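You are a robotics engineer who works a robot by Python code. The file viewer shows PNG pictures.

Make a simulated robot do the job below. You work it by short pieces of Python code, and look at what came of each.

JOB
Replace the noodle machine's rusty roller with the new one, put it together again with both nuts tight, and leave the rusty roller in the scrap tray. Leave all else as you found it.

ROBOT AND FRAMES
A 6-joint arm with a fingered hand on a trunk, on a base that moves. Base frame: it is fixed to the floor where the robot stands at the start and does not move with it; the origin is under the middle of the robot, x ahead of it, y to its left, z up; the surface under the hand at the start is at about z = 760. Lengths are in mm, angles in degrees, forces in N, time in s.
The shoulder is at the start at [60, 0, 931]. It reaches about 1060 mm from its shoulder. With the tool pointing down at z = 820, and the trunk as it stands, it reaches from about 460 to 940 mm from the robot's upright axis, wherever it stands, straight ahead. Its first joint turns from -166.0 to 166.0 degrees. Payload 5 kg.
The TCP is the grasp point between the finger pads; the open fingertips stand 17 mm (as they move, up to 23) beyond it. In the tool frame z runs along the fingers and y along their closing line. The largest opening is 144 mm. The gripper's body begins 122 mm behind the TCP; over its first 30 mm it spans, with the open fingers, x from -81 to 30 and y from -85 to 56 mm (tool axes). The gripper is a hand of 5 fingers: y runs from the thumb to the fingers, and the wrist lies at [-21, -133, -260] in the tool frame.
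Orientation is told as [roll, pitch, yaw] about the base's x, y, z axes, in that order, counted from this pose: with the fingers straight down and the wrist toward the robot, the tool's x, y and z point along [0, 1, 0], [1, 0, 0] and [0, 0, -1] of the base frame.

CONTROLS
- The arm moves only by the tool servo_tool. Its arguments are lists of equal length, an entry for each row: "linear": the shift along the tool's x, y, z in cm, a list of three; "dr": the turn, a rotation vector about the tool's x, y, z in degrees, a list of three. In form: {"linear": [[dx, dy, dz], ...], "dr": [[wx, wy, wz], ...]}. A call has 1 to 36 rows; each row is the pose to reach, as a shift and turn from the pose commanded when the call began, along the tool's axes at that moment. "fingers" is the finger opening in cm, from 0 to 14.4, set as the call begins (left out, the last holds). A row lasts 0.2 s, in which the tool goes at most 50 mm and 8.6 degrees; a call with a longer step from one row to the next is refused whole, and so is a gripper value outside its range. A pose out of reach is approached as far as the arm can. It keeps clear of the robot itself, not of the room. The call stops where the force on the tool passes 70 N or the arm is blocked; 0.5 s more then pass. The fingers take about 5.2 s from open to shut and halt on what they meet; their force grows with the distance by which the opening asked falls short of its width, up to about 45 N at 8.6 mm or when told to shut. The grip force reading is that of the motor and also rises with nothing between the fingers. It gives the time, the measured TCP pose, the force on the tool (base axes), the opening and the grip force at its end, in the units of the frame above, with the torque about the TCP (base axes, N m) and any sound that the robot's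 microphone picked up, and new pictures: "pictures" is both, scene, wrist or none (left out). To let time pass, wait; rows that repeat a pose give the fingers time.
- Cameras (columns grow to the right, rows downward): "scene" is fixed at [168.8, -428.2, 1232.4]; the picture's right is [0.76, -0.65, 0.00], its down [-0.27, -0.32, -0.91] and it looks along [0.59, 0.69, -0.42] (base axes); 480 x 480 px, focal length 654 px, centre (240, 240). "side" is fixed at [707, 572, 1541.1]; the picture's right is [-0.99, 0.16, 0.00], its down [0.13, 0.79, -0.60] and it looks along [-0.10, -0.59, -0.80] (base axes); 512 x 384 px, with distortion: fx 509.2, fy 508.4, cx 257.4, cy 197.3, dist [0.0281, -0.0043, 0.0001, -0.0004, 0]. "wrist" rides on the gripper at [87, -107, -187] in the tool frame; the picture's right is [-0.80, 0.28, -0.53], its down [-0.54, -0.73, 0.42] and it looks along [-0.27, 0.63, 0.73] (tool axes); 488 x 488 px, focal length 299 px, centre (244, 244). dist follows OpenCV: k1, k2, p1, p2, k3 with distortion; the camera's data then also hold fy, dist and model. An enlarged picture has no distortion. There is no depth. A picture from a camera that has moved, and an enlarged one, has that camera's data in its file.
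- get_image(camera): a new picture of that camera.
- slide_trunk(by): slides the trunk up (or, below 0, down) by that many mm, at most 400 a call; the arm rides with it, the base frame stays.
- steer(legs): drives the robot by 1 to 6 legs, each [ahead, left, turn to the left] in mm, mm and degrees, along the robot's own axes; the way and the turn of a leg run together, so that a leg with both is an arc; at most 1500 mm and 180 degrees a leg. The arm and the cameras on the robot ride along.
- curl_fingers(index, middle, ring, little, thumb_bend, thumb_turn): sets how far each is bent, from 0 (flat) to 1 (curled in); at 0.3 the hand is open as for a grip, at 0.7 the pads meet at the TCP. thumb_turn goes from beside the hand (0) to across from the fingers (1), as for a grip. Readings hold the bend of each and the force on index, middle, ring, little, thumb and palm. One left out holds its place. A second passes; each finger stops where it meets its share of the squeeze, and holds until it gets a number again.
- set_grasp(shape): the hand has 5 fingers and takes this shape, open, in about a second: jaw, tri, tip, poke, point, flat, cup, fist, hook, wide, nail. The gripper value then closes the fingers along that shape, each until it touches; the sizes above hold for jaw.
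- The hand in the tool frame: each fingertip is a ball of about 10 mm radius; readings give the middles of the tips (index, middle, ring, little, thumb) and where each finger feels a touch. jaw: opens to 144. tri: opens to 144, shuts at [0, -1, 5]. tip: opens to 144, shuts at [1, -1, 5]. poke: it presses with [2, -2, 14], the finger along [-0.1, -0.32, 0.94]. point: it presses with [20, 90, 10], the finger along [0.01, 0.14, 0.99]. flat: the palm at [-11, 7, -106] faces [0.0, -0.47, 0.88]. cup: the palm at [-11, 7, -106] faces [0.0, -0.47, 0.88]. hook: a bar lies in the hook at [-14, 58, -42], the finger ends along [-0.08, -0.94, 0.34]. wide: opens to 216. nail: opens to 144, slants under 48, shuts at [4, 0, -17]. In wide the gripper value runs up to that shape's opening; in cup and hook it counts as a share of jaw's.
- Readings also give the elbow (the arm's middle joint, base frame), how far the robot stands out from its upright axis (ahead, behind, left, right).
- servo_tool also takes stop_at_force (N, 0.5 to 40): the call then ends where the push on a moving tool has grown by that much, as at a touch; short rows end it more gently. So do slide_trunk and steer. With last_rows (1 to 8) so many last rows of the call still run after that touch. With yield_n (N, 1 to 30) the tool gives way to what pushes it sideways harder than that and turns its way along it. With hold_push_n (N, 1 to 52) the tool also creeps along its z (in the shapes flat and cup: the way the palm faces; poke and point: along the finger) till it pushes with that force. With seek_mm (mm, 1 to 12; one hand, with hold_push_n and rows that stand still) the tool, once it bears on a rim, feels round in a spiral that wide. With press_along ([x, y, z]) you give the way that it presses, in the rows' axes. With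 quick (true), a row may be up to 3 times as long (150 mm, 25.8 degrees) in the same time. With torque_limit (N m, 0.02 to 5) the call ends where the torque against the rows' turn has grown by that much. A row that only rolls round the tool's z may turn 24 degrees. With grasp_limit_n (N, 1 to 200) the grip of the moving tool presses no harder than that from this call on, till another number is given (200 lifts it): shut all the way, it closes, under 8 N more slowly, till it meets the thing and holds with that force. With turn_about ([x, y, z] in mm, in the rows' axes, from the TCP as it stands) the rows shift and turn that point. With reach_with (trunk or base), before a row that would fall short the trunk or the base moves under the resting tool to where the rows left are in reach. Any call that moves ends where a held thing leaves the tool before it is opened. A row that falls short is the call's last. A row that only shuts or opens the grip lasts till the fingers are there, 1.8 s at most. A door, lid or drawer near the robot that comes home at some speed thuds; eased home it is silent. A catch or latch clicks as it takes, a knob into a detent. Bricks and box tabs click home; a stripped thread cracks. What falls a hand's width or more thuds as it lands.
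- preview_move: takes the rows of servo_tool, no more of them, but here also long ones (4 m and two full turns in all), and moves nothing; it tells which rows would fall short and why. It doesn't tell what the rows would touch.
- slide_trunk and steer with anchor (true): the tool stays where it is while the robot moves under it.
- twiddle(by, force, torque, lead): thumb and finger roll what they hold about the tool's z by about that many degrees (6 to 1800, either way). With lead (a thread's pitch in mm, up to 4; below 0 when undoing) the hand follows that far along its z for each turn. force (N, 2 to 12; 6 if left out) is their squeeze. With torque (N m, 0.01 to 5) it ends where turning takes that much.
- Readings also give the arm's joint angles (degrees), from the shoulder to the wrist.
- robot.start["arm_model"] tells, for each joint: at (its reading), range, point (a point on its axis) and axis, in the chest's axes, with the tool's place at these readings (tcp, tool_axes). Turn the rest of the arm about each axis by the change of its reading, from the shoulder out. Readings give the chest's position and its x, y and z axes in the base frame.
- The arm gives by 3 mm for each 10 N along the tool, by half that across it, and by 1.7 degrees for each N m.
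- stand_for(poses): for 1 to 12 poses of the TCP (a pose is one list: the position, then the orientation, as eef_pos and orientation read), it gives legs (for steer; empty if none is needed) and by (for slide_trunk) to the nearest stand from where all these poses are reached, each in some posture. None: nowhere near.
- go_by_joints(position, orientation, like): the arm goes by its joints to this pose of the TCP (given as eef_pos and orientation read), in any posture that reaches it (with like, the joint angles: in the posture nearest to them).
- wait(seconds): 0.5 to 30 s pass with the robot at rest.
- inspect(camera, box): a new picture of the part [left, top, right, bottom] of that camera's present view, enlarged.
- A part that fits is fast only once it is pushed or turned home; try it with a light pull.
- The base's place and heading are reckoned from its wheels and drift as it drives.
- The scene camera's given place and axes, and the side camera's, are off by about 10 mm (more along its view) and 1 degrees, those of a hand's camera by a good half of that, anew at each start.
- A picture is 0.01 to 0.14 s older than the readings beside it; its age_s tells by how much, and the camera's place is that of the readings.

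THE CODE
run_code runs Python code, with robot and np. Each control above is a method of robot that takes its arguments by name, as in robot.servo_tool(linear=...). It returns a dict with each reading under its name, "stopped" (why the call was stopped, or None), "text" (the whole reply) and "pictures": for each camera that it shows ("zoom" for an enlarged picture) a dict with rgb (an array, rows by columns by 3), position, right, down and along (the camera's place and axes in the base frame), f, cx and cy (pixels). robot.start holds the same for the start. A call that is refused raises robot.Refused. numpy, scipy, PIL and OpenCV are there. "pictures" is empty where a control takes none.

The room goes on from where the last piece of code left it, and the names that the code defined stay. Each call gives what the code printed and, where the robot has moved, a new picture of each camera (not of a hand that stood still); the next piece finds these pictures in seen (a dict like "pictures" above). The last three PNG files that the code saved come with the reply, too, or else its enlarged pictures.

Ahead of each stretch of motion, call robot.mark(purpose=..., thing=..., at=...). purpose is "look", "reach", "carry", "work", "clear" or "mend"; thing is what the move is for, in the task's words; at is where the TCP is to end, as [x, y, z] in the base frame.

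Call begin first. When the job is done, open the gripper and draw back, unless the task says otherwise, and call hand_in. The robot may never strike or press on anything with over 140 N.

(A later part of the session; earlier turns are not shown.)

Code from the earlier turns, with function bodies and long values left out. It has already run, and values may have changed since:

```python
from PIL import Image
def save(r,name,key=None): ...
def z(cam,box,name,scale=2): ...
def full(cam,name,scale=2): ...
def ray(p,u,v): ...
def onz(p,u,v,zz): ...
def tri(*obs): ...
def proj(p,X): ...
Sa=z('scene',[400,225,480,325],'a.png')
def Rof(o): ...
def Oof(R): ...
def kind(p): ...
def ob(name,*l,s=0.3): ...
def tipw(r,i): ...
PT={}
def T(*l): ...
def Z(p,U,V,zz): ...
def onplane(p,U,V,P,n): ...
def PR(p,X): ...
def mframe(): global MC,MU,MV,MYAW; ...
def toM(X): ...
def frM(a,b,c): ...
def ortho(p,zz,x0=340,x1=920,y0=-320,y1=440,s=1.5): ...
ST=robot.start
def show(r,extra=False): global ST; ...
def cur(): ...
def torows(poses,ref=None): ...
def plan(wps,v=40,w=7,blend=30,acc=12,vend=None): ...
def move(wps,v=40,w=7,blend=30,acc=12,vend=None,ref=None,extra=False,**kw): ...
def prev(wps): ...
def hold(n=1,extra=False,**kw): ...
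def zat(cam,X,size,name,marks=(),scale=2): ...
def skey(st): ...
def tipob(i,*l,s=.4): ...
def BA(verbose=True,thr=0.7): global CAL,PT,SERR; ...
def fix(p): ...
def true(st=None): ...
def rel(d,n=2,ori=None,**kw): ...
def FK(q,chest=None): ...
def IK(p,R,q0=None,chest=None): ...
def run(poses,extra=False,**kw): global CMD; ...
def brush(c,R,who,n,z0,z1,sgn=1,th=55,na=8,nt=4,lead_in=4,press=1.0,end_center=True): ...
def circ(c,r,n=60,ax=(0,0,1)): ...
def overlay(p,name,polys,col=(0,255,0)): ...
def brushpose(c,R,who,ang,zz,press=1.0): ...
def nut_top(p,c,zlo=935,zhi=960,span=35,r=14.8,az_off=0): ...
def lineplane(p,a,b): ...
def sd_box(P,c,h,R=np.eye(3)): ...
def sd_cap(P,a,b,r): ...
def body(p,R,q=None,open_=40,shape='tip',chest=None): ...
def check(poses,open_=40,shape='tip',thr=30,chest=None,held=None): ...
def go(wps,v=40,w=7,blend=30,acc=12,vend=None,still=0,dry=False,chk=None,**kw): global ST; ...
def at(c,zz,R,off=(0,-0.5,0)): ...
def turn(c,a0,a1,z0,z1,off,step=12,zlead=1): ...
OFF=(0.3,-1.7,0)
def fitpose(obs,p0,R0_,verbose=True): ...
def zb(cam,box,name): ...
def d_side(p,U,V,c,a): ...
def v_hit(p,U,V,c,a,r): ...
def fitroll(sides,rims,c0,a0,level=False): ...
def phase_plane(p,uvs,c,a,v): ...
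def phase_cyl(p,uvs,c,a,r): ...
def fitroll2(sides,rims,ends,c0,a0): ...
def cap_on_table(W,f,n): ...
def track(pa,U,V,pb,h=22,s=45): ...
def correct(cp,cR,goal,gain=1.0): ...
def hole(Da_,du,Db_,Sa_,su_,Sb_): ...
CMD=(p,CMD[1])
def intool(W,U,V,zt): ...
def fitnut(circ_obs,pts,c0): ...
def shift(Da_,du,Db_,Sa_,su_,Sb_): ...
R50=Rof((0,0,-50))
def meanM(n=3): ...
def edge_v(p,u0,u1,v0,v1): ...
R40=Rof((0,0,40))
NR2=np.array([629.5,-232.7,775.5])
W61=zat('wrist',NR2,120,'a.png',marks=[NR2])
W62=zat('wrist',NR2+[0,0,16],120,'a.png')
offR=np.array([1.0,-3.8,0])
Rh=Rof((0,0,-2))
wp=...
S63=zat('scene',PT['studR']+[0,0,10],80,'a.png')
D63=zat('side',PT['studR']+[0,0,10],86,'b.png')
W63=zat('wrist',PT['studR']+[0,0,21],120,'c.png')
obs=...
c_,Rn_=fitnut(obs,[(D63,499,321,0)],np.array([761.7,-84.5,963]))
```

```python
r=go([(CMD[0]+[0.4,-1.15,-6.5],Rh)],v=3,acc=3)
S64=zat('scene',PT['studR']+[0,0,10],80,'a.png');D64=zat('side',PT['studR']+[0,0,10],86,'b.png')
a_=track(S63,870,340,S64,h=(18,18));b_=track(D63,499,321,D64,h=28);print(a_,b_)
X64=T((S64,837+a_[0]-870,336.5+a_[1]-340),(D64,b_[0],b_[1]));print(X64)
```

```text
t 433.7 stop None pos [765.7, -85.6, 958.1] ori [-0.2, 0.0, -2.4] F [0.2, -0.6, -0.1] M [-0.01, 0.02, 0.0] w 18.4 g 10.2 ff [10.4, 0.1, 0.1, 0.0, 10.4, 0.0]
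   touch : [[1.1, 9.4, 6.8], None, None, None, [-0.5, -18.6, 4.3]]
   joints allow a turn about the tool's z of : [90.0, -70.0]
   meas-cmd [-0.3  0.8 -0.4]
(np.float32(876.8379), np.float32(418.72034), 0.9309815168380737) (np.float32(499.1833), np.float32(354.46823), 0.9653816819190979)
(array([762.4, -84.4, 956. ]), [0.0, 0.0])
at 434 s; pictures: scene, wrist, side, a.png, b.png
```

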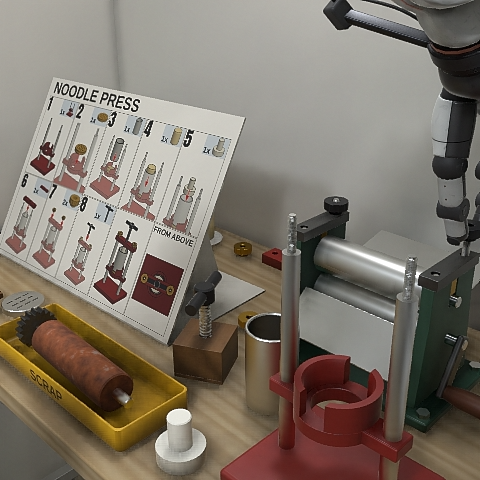

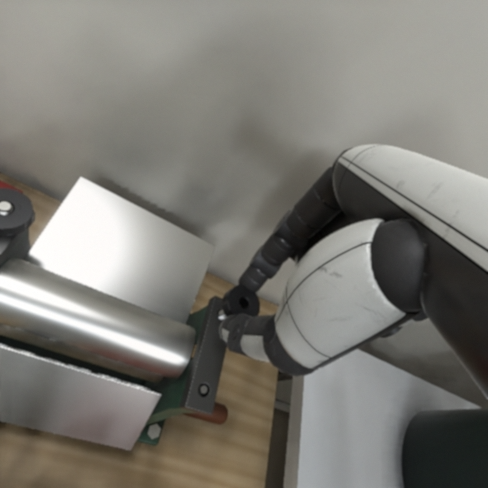

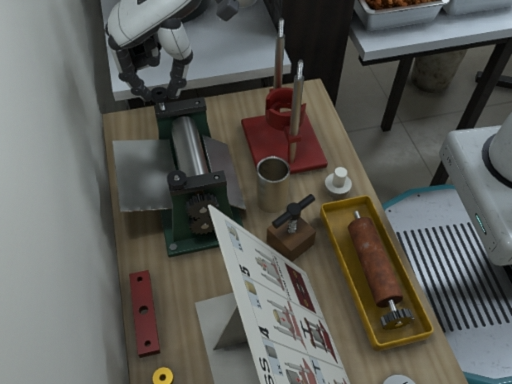

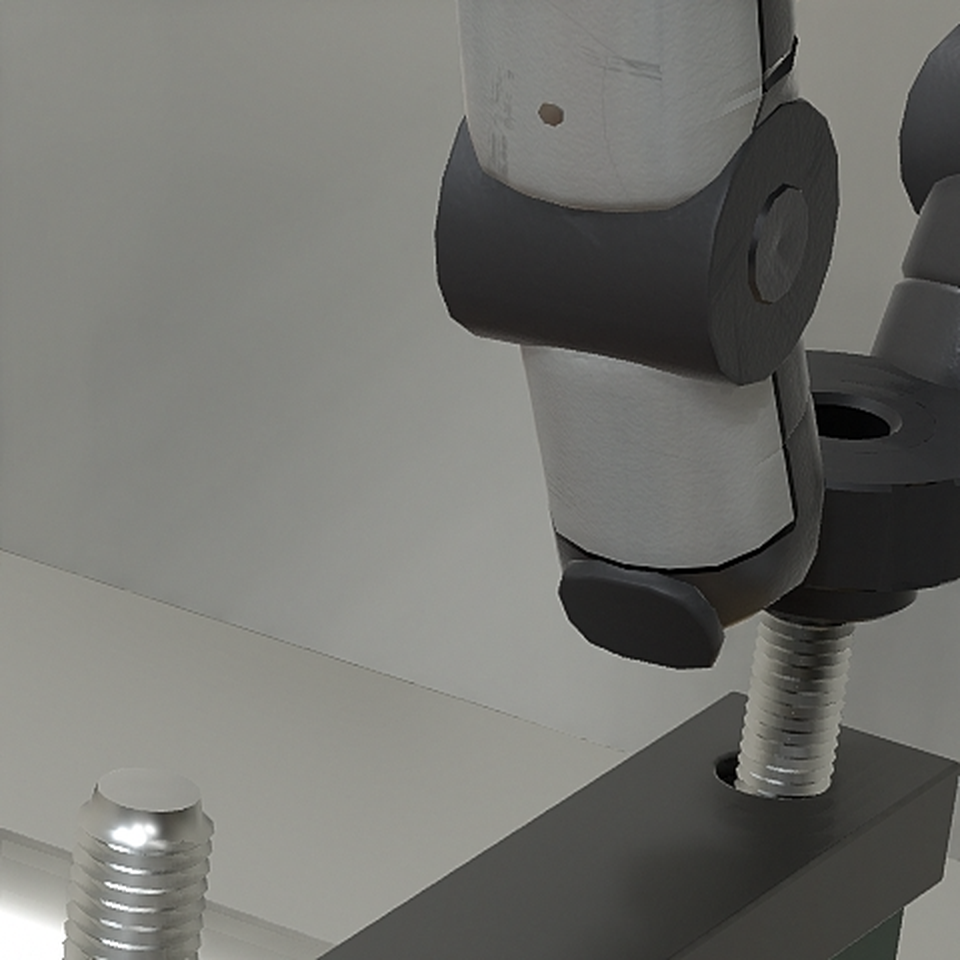

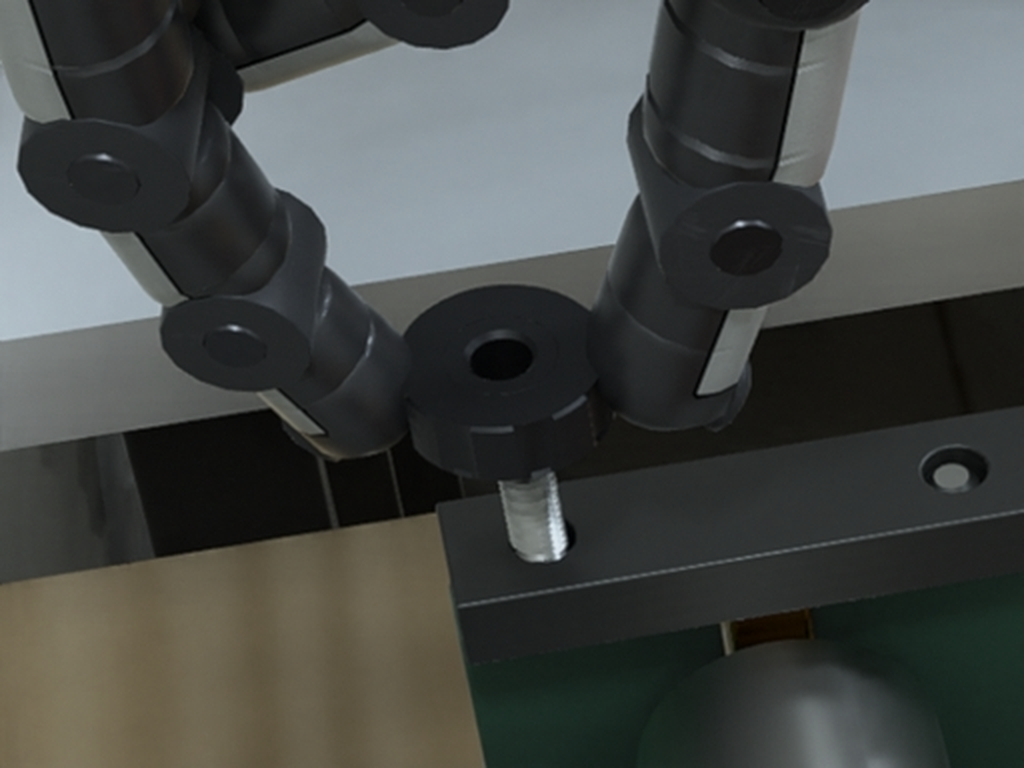

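```python
p0=CMD[0].copy();R_=CMD[1]
poses=[(p0+np.array([-0.3,0.1,-d_]),R_) for d_ in (1.5,3,5,7,9,11,13,14.4)]
r=run(poses,stop_at_force=5,extra=True)
S65=zat('scene',PT['studR']+[0,0,10],80,'a.png');D65=zat('side',PT['studR']+[0,0,10],86,'b.png');W65=zat('wrist',PT['studR']+[0,0,3],120,'c.png')
a_=track(S63,870,340,S65,h=(18,18),s=130);b_=track(D63,499,321,D65,h=28,s=70);print(a_,b_)
X65=T((S65,837+a_[0]-870,336.5+a_[1]-340),(D65,b_[0],b_[1]));print(X65)
print(nut_top(Sa,PT['studR']),nut_top(S65,PT['studR'],span=12))
```

```text
t 435.7 stop None pos [765.0, -84.7, 946.3] ori [-0.2, 0.0, -2.4] F [2.2, 0.3, 4.0] M [-0.03, 0.01, -0.03] w 18.3 g 9.9 ff [11.6, 0.0, 0.1, 0.1, 10.3, 0.0]
   touch : [[1.4, 11.1, 7.3], None, None, None, [-0.5, -16.5, 3.6]]
   joints allow a turn about the tool's z of : [100.0, -70.0]
  tips [[-0.1, 18.0, 6.9], [-12.7, -3.3, -83.0], [-35.1, -5.3, -93.2], [-52.6, -7.6, -100.7], [-0.4, -26.2, 4.4]] J [10.0, 21.8, 0.0, 78.9, -6.4, 49.7, -24.1] chest [1.2, 1.1, 930.7] [-0.2, -2.5, 0.1]
   meas-cmd [-0.7  1.6  2.2]
(np.float32(854.6223), np.float32(560.2711), 0.9101779460906982) (np.float32(486.7942), np.float32(374.755), 0.522672712802887)
(array([762.7, -87.3, 945.9]), [3.8, 3.8])
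(937.55, 80.5) (942.55, 53.9)
at 436 s; pictures: scene, wrist, side, a.png, b.png, c.png
```

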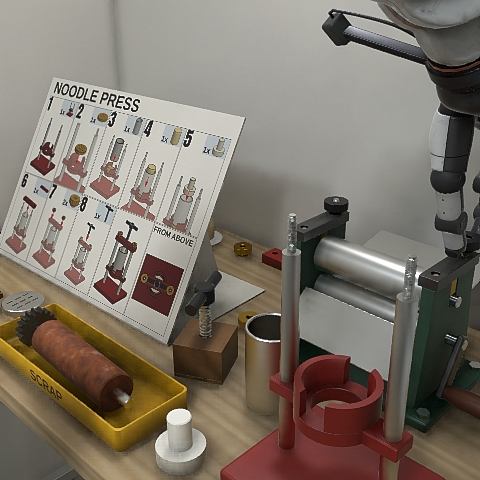

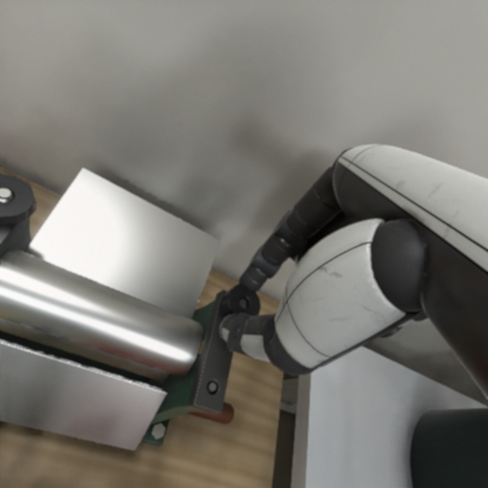

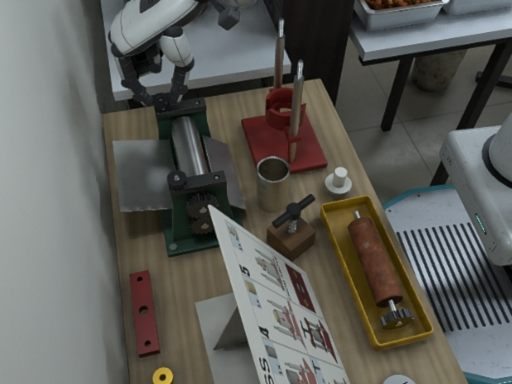

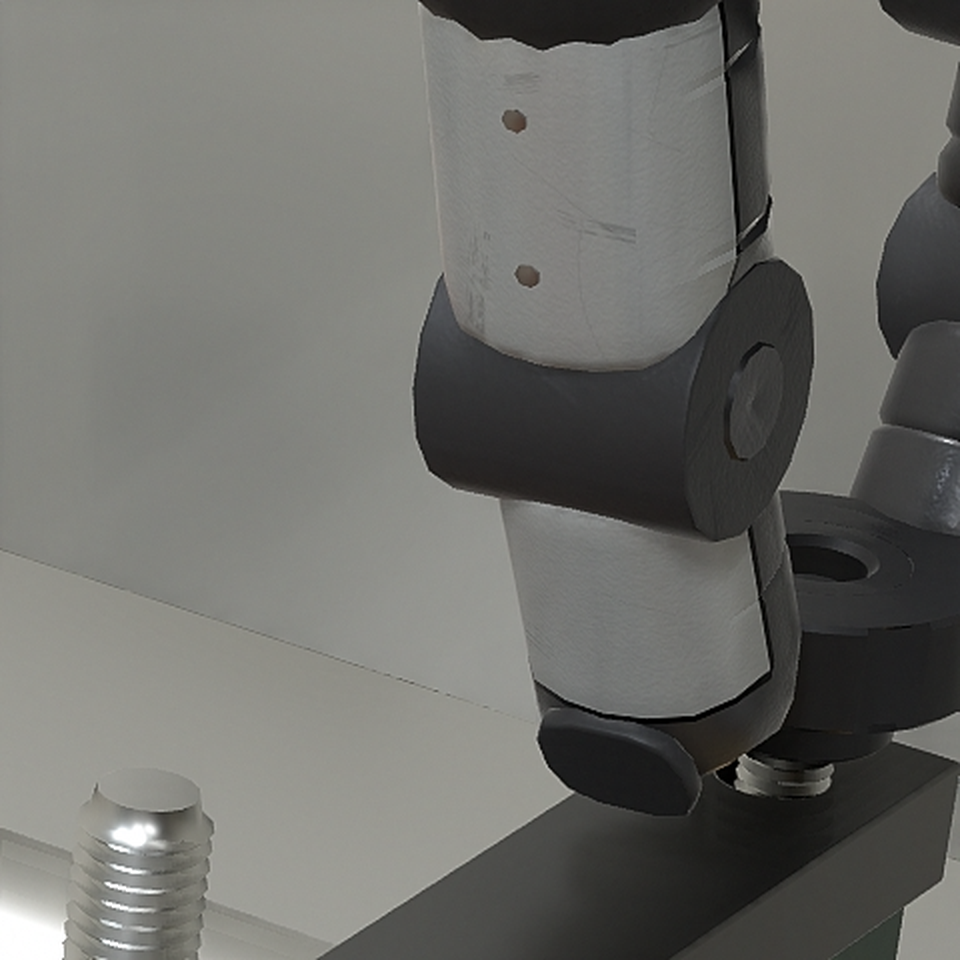

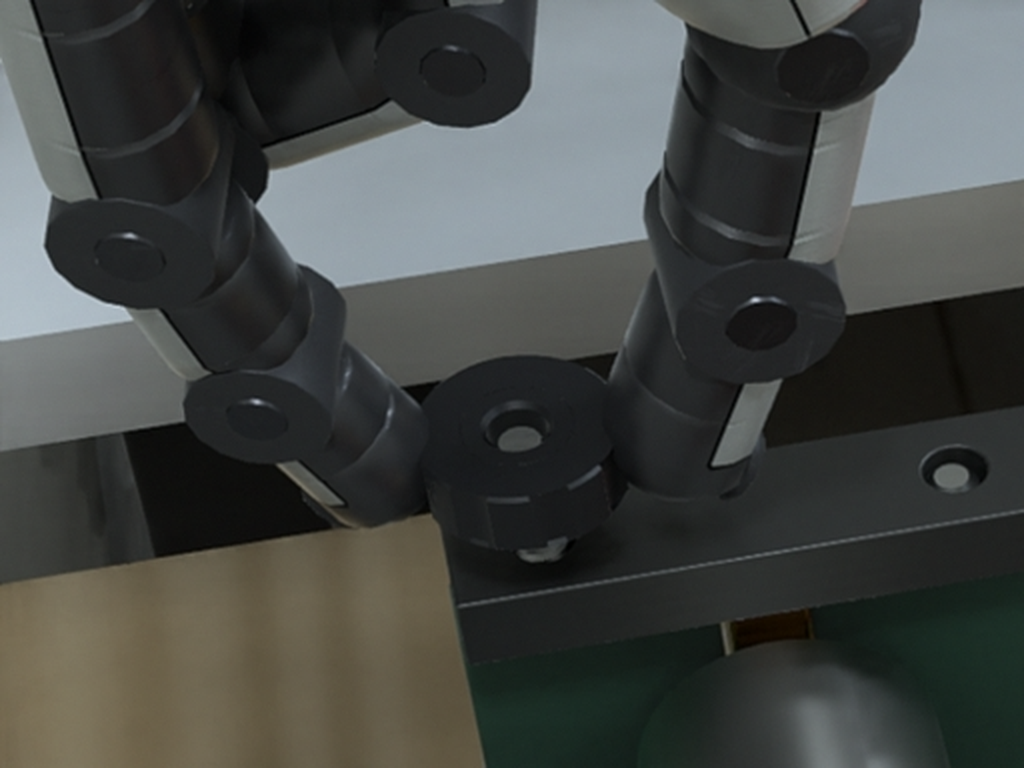

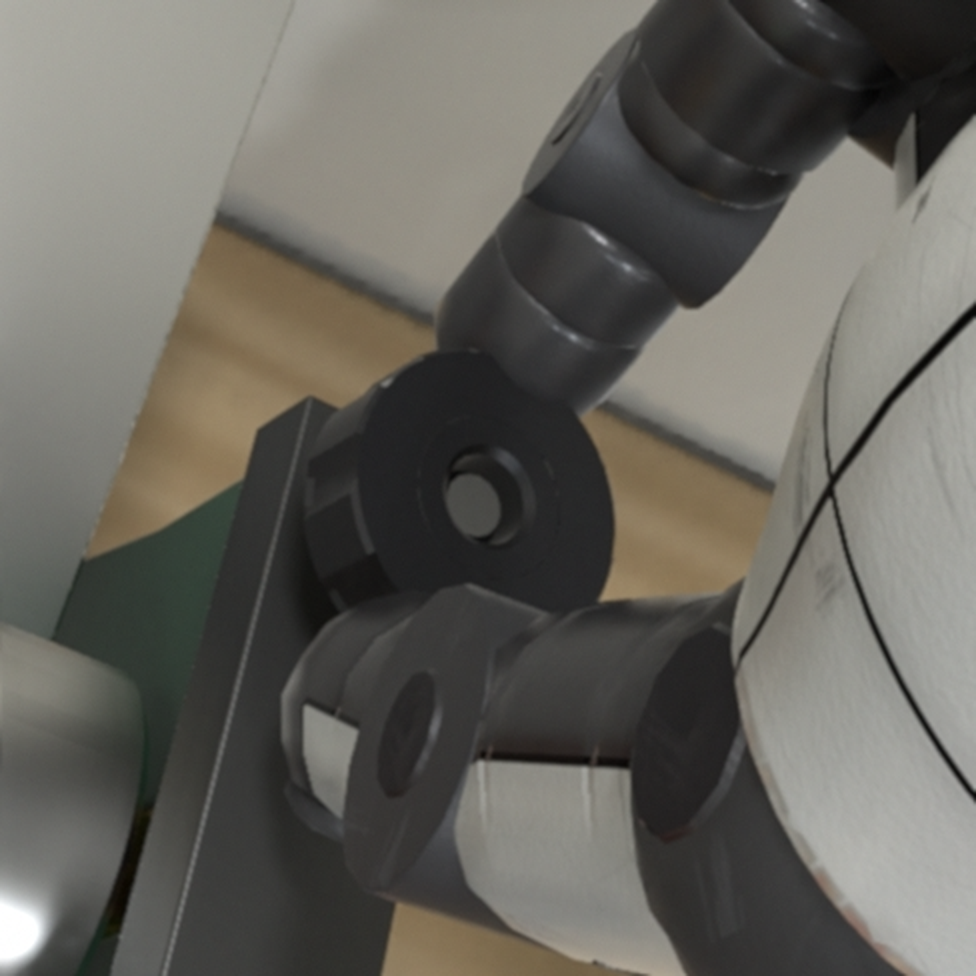

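```python
robot.mark(purpose='work',thing='right nut',at=[762,-84,941])
cR_=CMD[0]+CMD[1]@offR;print(cR_)
cR_[:2]=.5*cR_[:2]+.5*PT['studR'][:2]
poses=turn(cR_,-2,-60,CMD[0][2],CMD[0][2]-0.2,offR,step=9);check(poses,thr=60,open_=20)
r=run(poses,torque_limit=0.25,extra=True)
S66=z('scene',[400,215,480,295],'a.png');print(nut_top(S66,PT['studR'],span=25));D66=zat('side',PT['studR']+[0,0,10],86,'b.png')
for a_ in (-60,-50,-40):
    ps,w_=brush(PT['studR'],Rof((0,0,a_)),-1,4,943.4,942.4,sgn=-1,lead_in=3,press=5.5,na=6,nt=3,th=60);check(ps,thr=60)
```

```text
[761.9  -85.16 944.1 ]
ikerr 0.0 minJ3 69 q [ -1.  29.  69. -58.  79.  49.] {'wall': (51, 'index', 0), 'cheekR': (5, 'index', 0), 'studR': (1, 'thumb', 0), 'feed': (58, 'thumb', 7)}
t 437.6 stop None pos [762.9, -87.3, 945.7] ori [0.2, -0.4, -60.4] F [-1.5, 1.1, 0.2] M [0.02, 0.02, -0.01] w 18.6 g 10.3 ff [9.6, 0.0, 0.0, 0.0, 11.9, 0.0]
   touch : [[0.7, 10.6, 6.1], None, None, None, [-1.4, -17.0, 3.8]]
   joints allow a turn about the tool's z of : [40.0, -130.0]
  tips [[1.0, 18.0, 6.0], [-12.7, -3.3, -83.0], [-35.1, -5.3, -93.2], [-52.6, -7.6, -100.7], [-0.4, -26.2, 4.4]] J [-1.6, 28.5, 0.0, 69.3, -57.8, 78.8, 49.6] chest [1.3, 1.4, 930.6] [-0.2, -2.6, 0.1]
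   meas-cmd [0.  1.1 1.8]
(942.35, 53.2)
ikerr 0.0 minJ3 62 q [ -3.  24.  76. -58.  77.  52.] {'cheekR': (4, 'index', 31), 'studR': (3, 'thumb', 1), 'feed': (56, 'index', 29), 'wall': (40, 'cam', 26)}
ikerr 0.0 minJ3 67 q [ -1.  21.  81. -52.  68.  45.] {'cheekR': (4, 'index', 31), 'studR': (3, 'thumb', 1), 'feed': (56, 'index', 29), 'wall': (41, 'knuckles', 26)}
ikerr 0.0 minJ3 70 q [  2.  19.  84. -45.  59.  36.] {'cheekR': (4, 'index', 32), 'studR': (2, 'thumb', 1), 'feed': (56, 'index', 29), 'wall': (35, 'index', 26)}
at 438 s; pictures: scene, wrist, side, a.png, b.png
```

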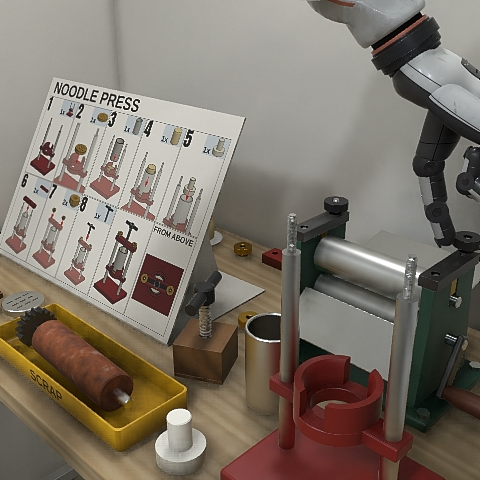

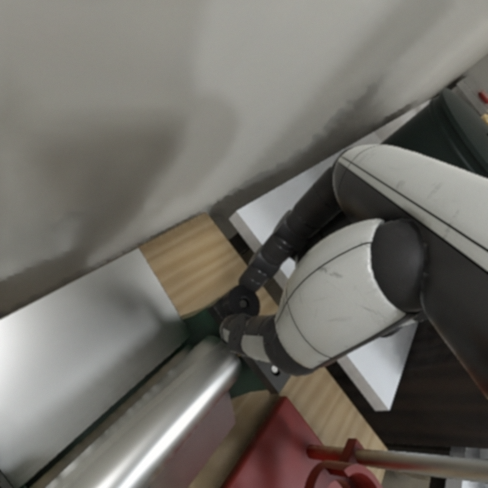

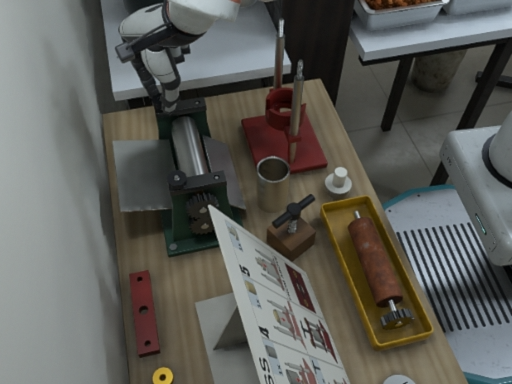

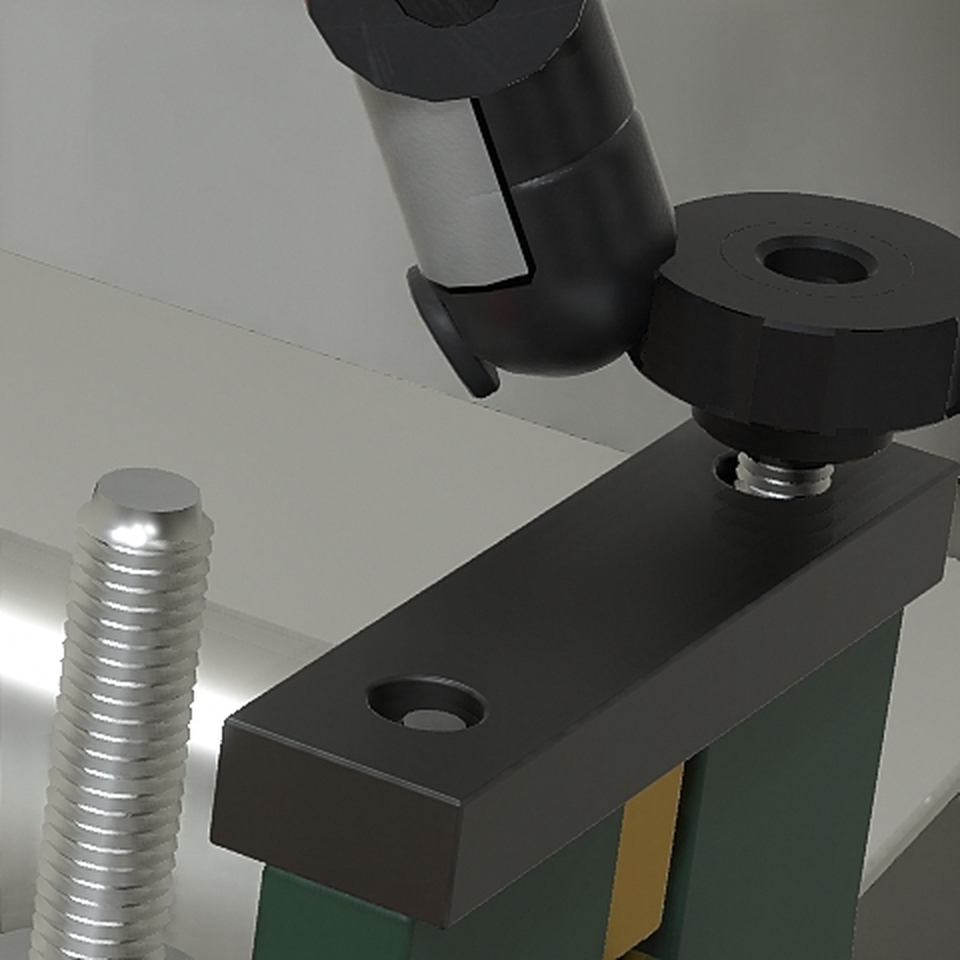

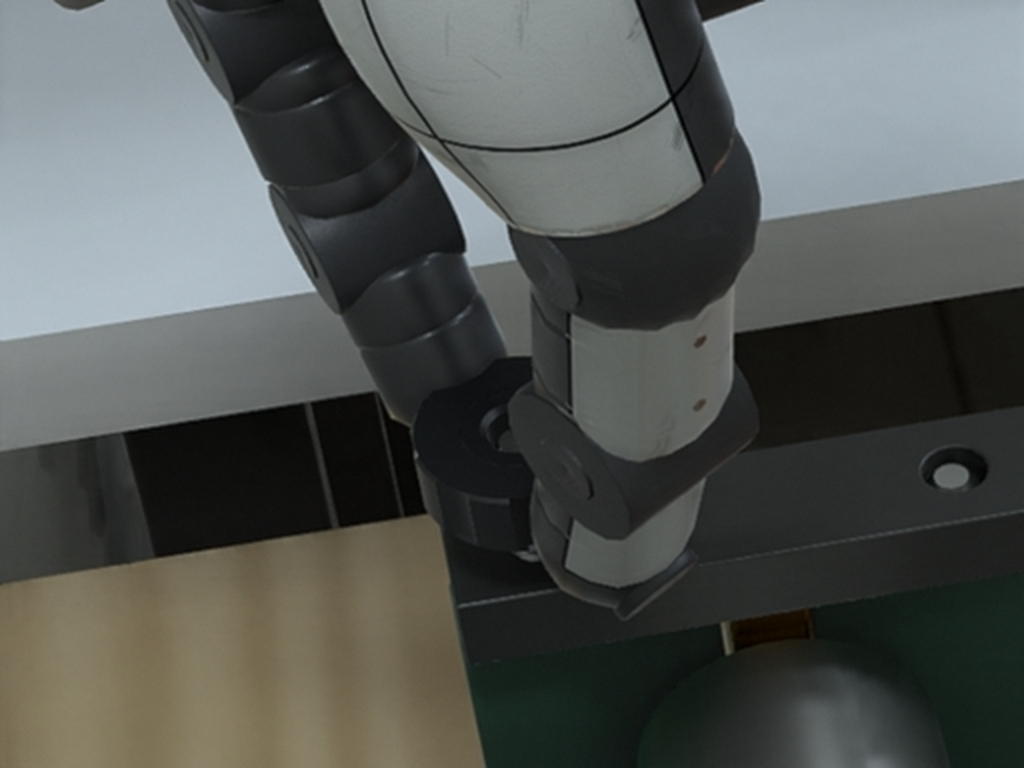

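```python
r=run([CMD],fingers=4.0)
top=942.35;who=-1
for k in range(4):
    z0=max(941.4,top+0.5);z1=max(941.2,top-0.6)
    n=4 if top-937.55>1.45 else 2
    poses,who=brush(PT['studR'],R50,who,n,z0,z1,sgn=-1,lead_in=3,press=5.5,na=6,nt=3,th=60)
    r=run(poses)
    S=z('scene',[400,215,480,295],'a.png');t=nut_top(S,PT['studR'],az_off=12,span=22);print(t,nut_top(S,PT['studR']))
    d_=top-t[0];top=t[0]
    if r['stopped'] or top<938.3 or d_<0.4 or t[1]<20: break
print(nut_top(Sa,PT['studR'],az_off=12,span=22))
```

```text
t 439.1 stop None pos [762.1, -86.9, 943.9] ori [0.1, -0.3, -60.2] F [1.1, 0.3, -0.1] M [-0.02, -0.02, -0.03] w 40.2 g 0.1 ff [0.1, 0.0, 0.1, 0.0, 0.0, 0.1]
   mean force : [-0.21, 0.37, 0.09]
   joints allow a turn about the tool's z of : [40.0, -130.0]
   meas-cmd [-0.8  1.5  0. ]
t 446.8 stop None pos [733.6, -80.7, 942.0] ori [-0.1, 0.0, -50.6] F [0.3, -5.0, 1.0] M [-0.04, -0.01, -0.1] w 39.9 g 0.1 ff [5.4, 0.0, 0.0, 0.0, 0.1, 0.0]
   touch : [[7.5, 27.6, 5.8], None, None, None, None]
   joints allow a turn about the tool's z of : [60.0, -130.0]
   meas-cmd [-2.6 -1.1  0.2]
(941.15, 53.9) (941.1, 51.4)
t 454.6 stop None pos [735.0, -81.8, 941.7] ori [0.0, -0.1, -50.5] F [2.4, -4.5, -1.1] M [-0.05, 0.01, -0.07] w 47.8 g 0.0 ff [5.0, 0.0, 0.1, 0.1, 0.0, 0.0]
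   touch : [[11.1, 29.9, 7.3], None, None, None, None]
   joints allow a turn about the tool's z of : [60.0, -130.0]
   meas-cmd [-1.2 -2.2  0.5]
(940.2, 60.3) (940.2, 54.8)
t 463.0 stop None pos [735.6, -80.4, 942.6] ori [0.0, -0.1, -50.5] F [2.3, -5.4, 0.4] M [-0.04, -0.03, -0.13] w 44.9 g 0.1 ff [5.3, 0.0, 0.0, 0.1, 0.0, 0.1]
   touch : [[9.9, 30.5, 6.7], None, None, None, None]
   joints allow a turn about the tool's z of : [60.0, -130.0]
   meas-cmd [-0.6 -0.8  1.4]
(939.25, 59.6) (939.25, 52.1)
t 471.4 stop None pos [735.4, -80.8, 942.7] ori [0.0, -0.1, -50.3] F [1.9, -4.9, 0.6] M [-0.02, 0.02, -0.07] w 44.6 g 0.0 ff [4.2, 0.0, 0.1, 0.1, 0.0, 0.0]
   touch : [[9.6, 29.3, 7.2], None, None, None, None]
   joints allow a turn about the tool's z of : [60.0, -130.0]
   meas-cmd [-0.8 -1.2  1.5]
(938.35, 62.9) (938.3, 52.5)
(937.55, 80.6)
at 472 s; pictures: scene, wrist, side, a.png
```

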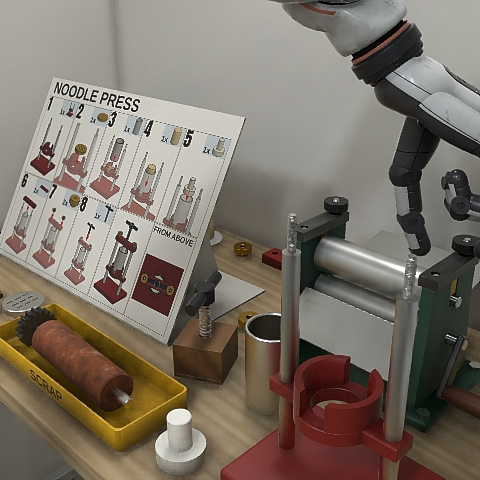

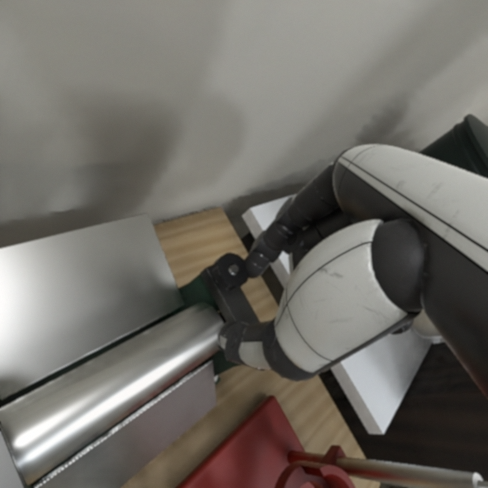

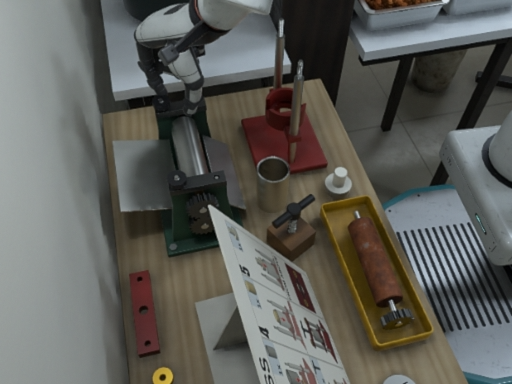

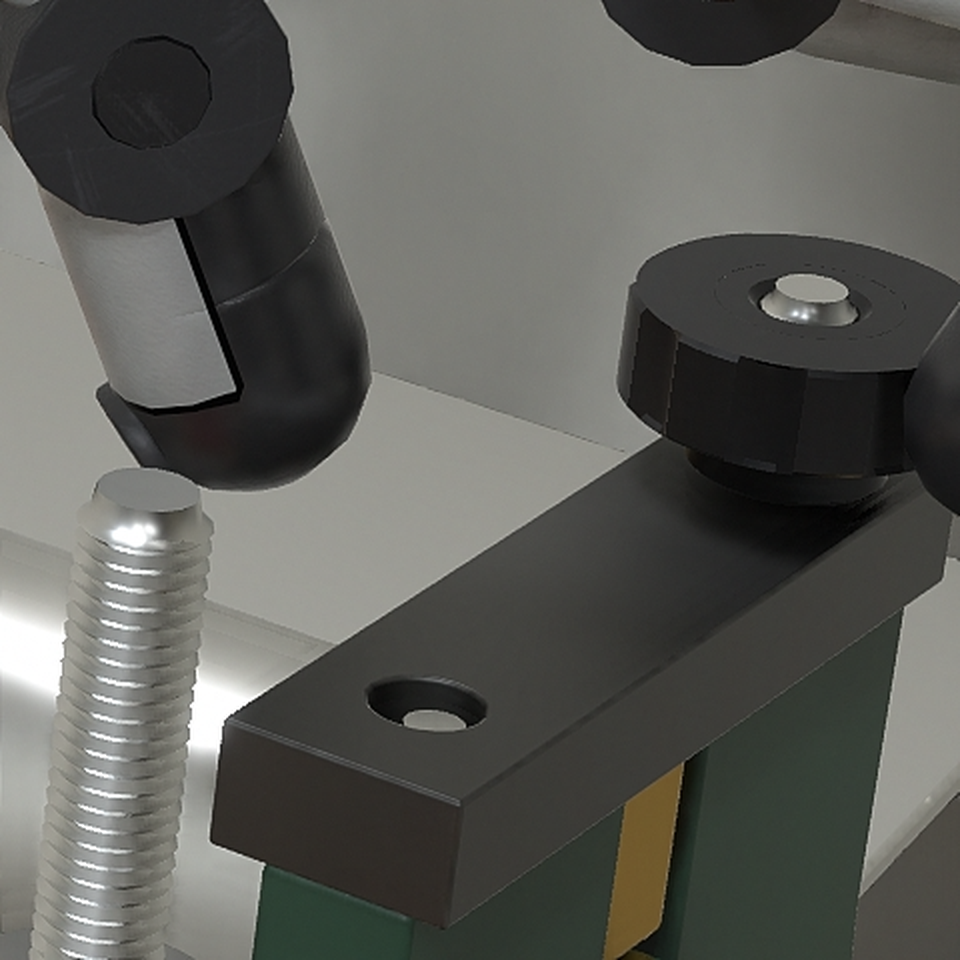

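```python
print(ST['fingertips'],who)
poses,who=brush(PT['studR'],R50,who,3,941.2,941.0,sgn=-1,lead_in=3,press=5.5,na=6,nt=3,th=60)
r=run(poses,extra=True)
SR0=z('scene',[400,215,480,295],'a.png');print(nut_top(SR0,PT['studR'],az_off=-12,span=22),nut_top(SR0,PT['studR']))
```

```text
[[3.4, 35.2, 6.9], [-20.8, -7.8, -70.7], [-37.2, -11.0, -78.4], [-52.4, -12.1, -87.8], [-0.1, -31.1, 3.7]] -1
t 478.0 stop None pos [788.2, -86.9, 941.6] ori [-0.1, 0.2, -50.4] F [0.6, 2.8, 0.0] M [0.02, -0.02, -0.07] w 45.1 g 0.0 ff [0.0, 0.1, 0.1, 0.0, 2.4, 0.0]
   touch : [None, None, None, None, [-5.4, -24.3, 5.1]]
   joints allow a turn about the tool's z of : [40.0, -110.0]
  tips [[9.6, 33.0, 6.3], [-21.1, -8.1, -70.1], [-39.2, -11.6, -78.4], [-53.2, -11.8, -87.0], [4.1, -30.0, 3.5]] J [0.0, 30.6, 0.0, 66.5, -51.8, 72.4, 40.4] chest [1.4, 1.4, 930.6] [-0.2, -2.5, 0.1]
   meas-cmd [-0.5  2.6  0.6]
(937.65, 68.2) (937.65, 66.3)
at 478 s; pictures: scene, wrist, side, a.png
```

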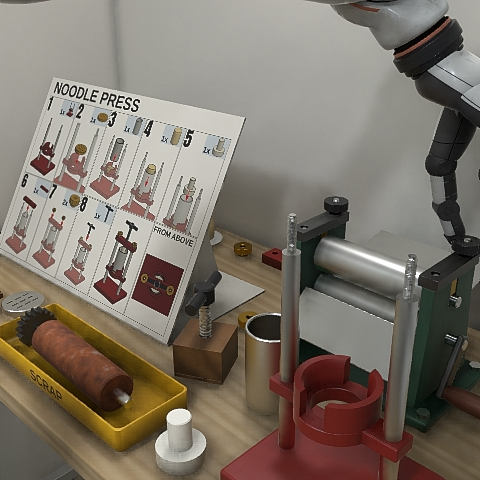

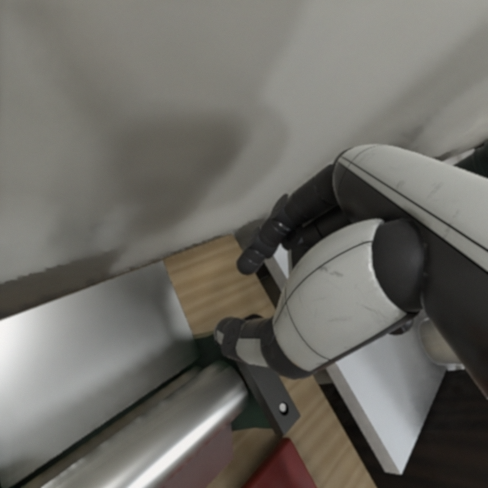

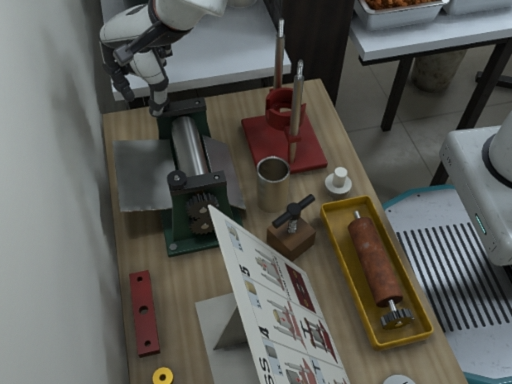

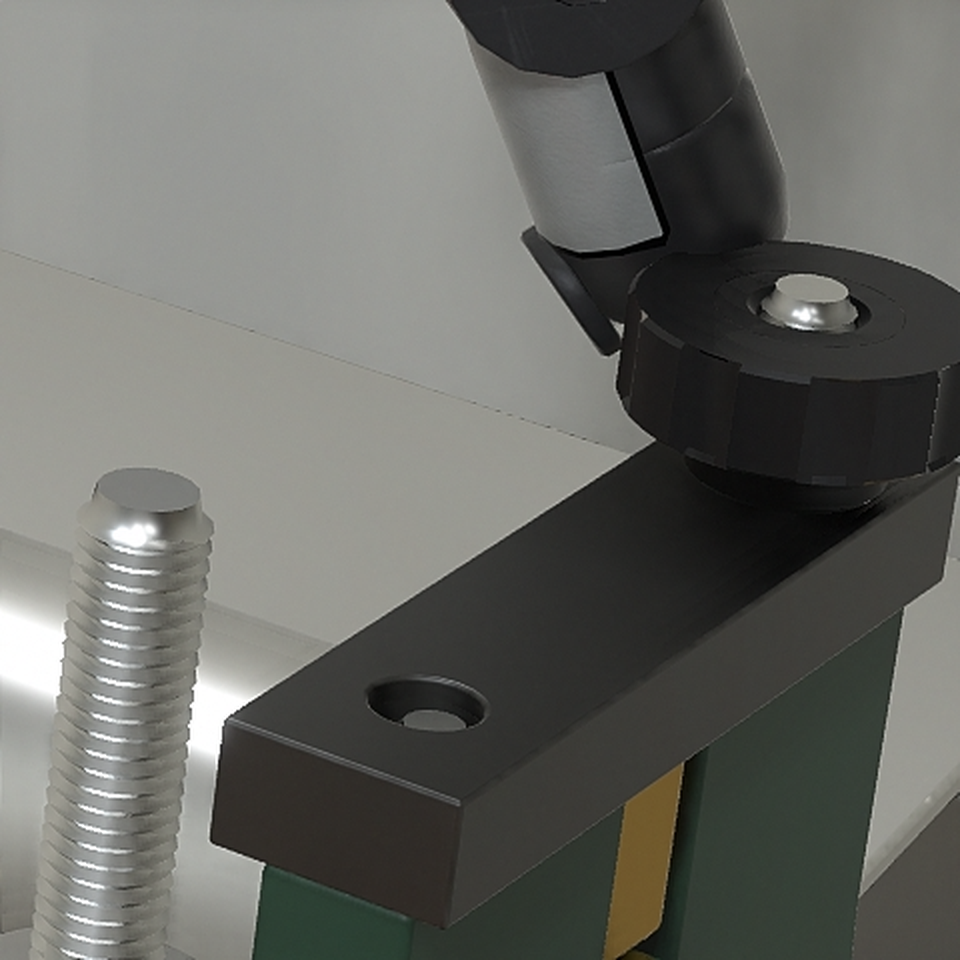

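```python
print(ST['text'])
D=zat('side',np.array(ST['eef_pos'])+[0,0,60],130,'a.png');W=z('wrist',[190,130,440,380],'b.png');S=z('scene',[340,110,480,250],'c.png')
```

```text
time: 478.0
eef_pos: [788.2, -86.9, 941.6]
orientation: [-0.1, 0.2, -50.4]
wrist_force: [0.6, 2.8, 0.0]
moment: [0.02, -0.02, -0.07]
width: 45.1
grip_force: 0.0
shape: tip
bend: [0.57, 0.95, 0.95, 0.96, 0.59, 1.0]
finger forces: [0.0, 0.1, 0.1, 0.0, 2.4, 0.0]
fingertips: [[9.6, 33.0, 6.3], [-21.1, -8.1, -70.1], [-39.2, -11.6, -78.4], [-53.2, -11.8, -87.0], [4.1, -30.0, 3.5]]
touch: [-, -, -, -, [-5.4, -24.3, 5.1]]
joint angles: [0.0, 30.6, 0.0, 66.5, -51.8, 72.4, 40.4]
elbow: [274.5, -1.3, 1211.3]
joints allow a turn about the tool's z of: [40.0, -110.0]
trunk travel left (down, up): [-340.0, 250.0]
robot x, y, heading: [-0.2, -2.5, 0.1]
stands out: [850.0, 319.0, 319.0, 319.0]
chest position: [1.4, 1.4, 930.6]
chest axes: [[1.0, 0.0003, -0.0015], [-0.0003, 1.0, -0.0005], [0.0015, 0.0005, 1.0]]
at 478 s; pictures: a.png, b.png, c.png
```

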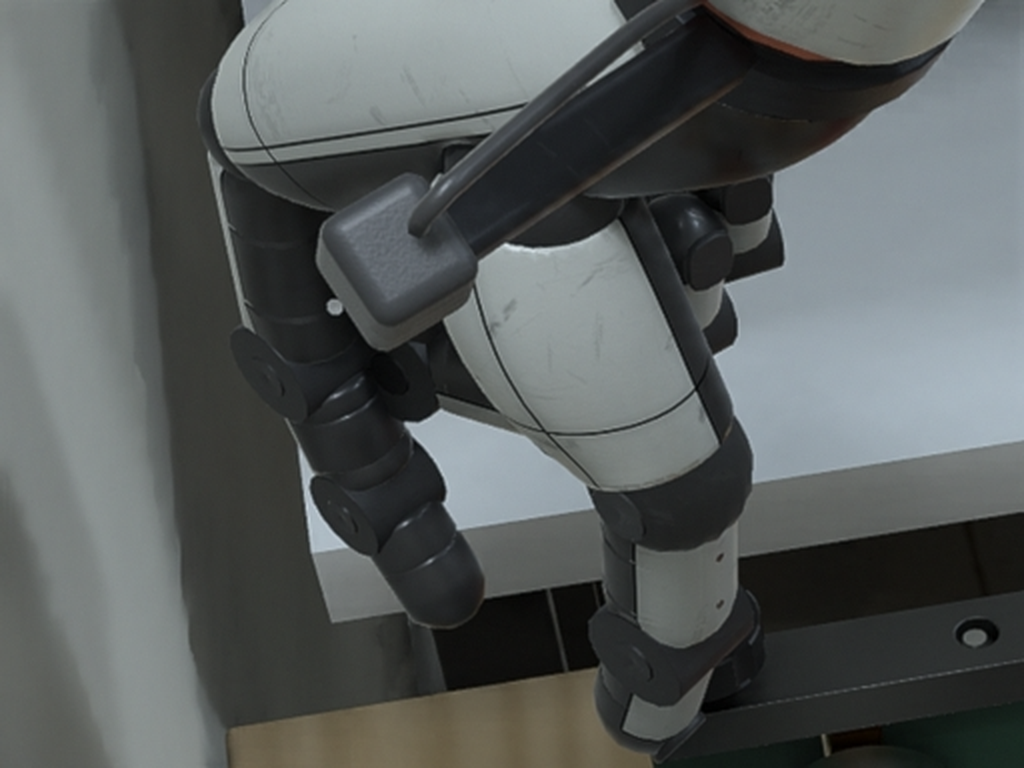

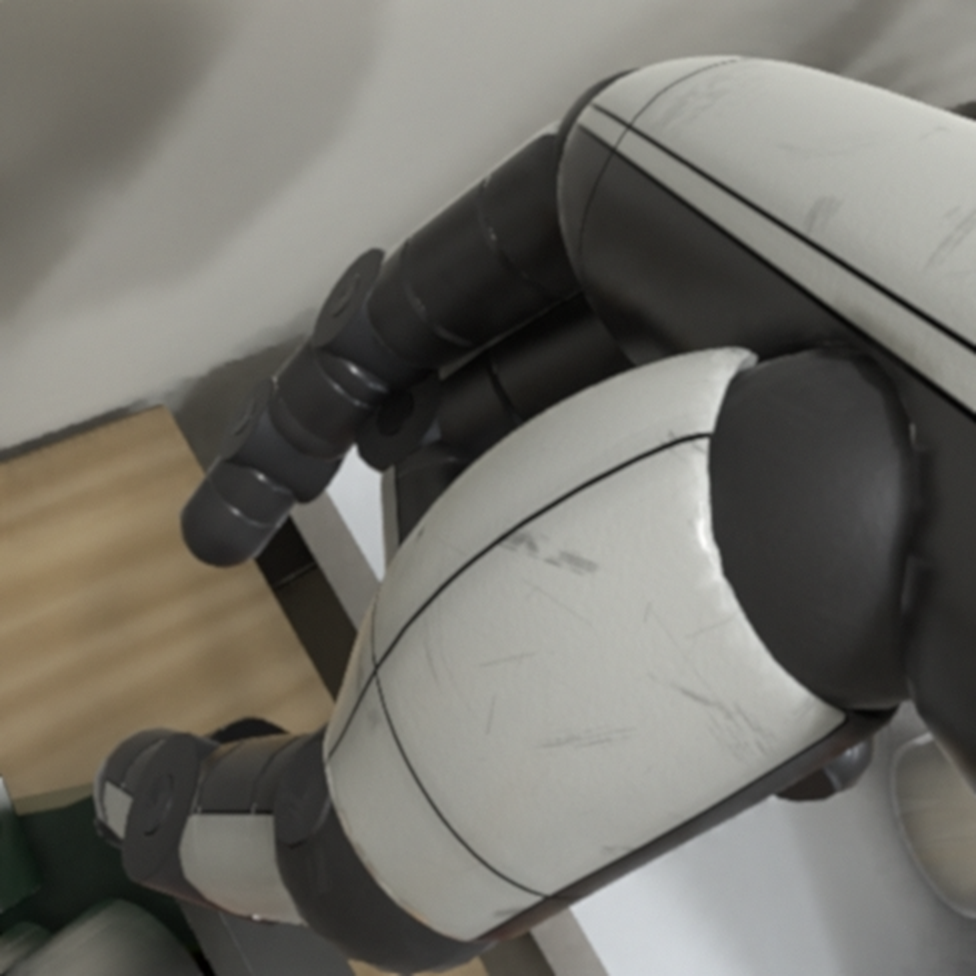

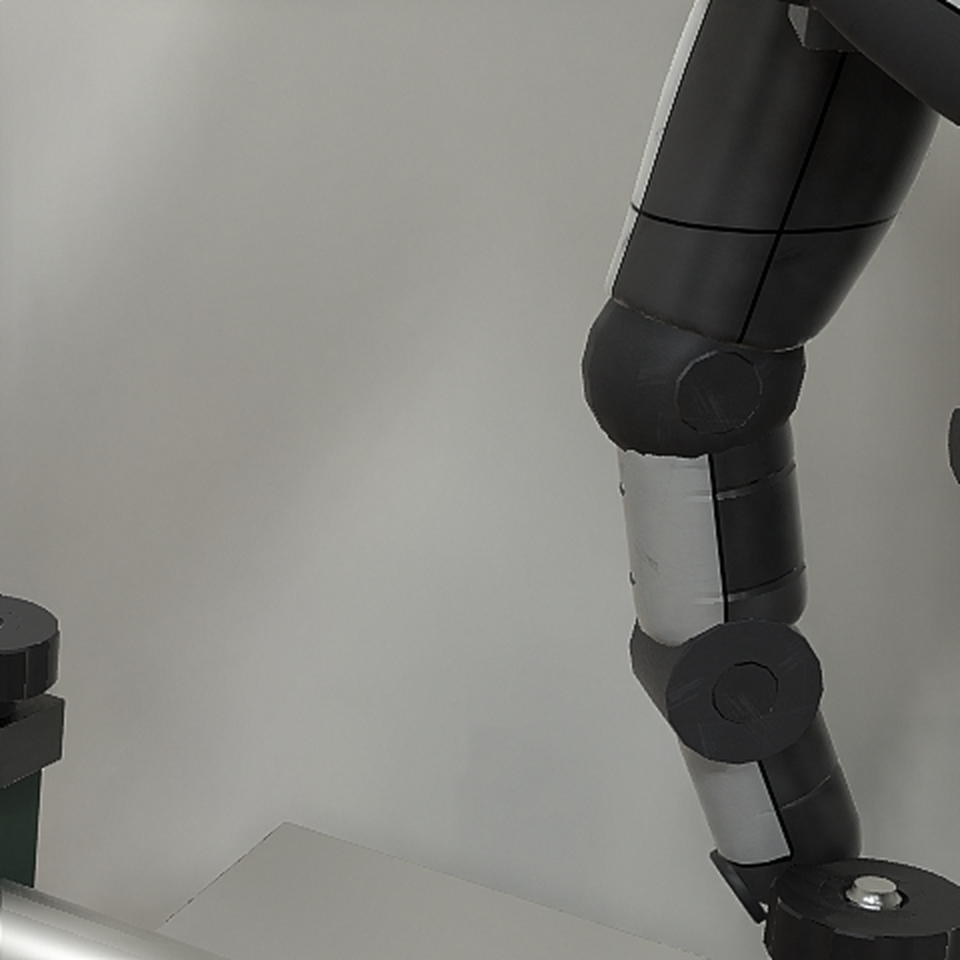

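```python
p1=CMD[0].copy();R1=Rof((0,0,-40));p2=at(PT['studR'],941.2,R1,OFF);poses=[]
for e,a in ((.28,-49),(.72,-46),(1,-40)): poses.append((p1+(p2-p1)*e,Rof((0,0,a))))
poses+=turn(PT['studR'],-40,42,941.2,940.6,OFF,step=12)
check(poses,thr=50,open_=52)
r=run(poses,fingers=5.0,extra=True)
W=zat('wrist',PT['studR'],140,'b.png');D=zat('side',PT['studR']+[0,0,10],86,'a.png')
```

```text
ikerr 0.0 minJ3 61 q [ 17.  35.  61.  11.  80. -90.] {'wall': (34, 'knuckles', 10), 'cheekR': (3, 'thumb', 8), 'studR': (8, 'thumb', 0)}
t 480.9 stop None pos [762.6, -81.8, 941.1] ori [0.2, -0.2, 42.0] F [-0.5, -0.3, 0.1] M [-0.02, 0.02, 0.0] w 53.8 g 0.0 ff [0.0, 0.1, 0.0, 0.0, 0.1, 0.1]
   joints allow a turn about the tool's z of : [140.0, -30.0]
  tips [[5.1, 37.2, 6.1], [-18.9, -6.9, -68.8], [-39.2, -11.6, -78.4], [-53.2, -11.8, -87.0], [0.1, -35.1, 5.4]] J [17.0, 34.3, 0.0, 60.9, 11.5, 79.7, -90.0] chest [1.4, 0.9, 930.6] [-0.2, -2.5, 0.1]
   meas-cmd [-0.7  1.4  0.5]
at 481 s; pictures: scene, wrist, side, b.png, a.png
```

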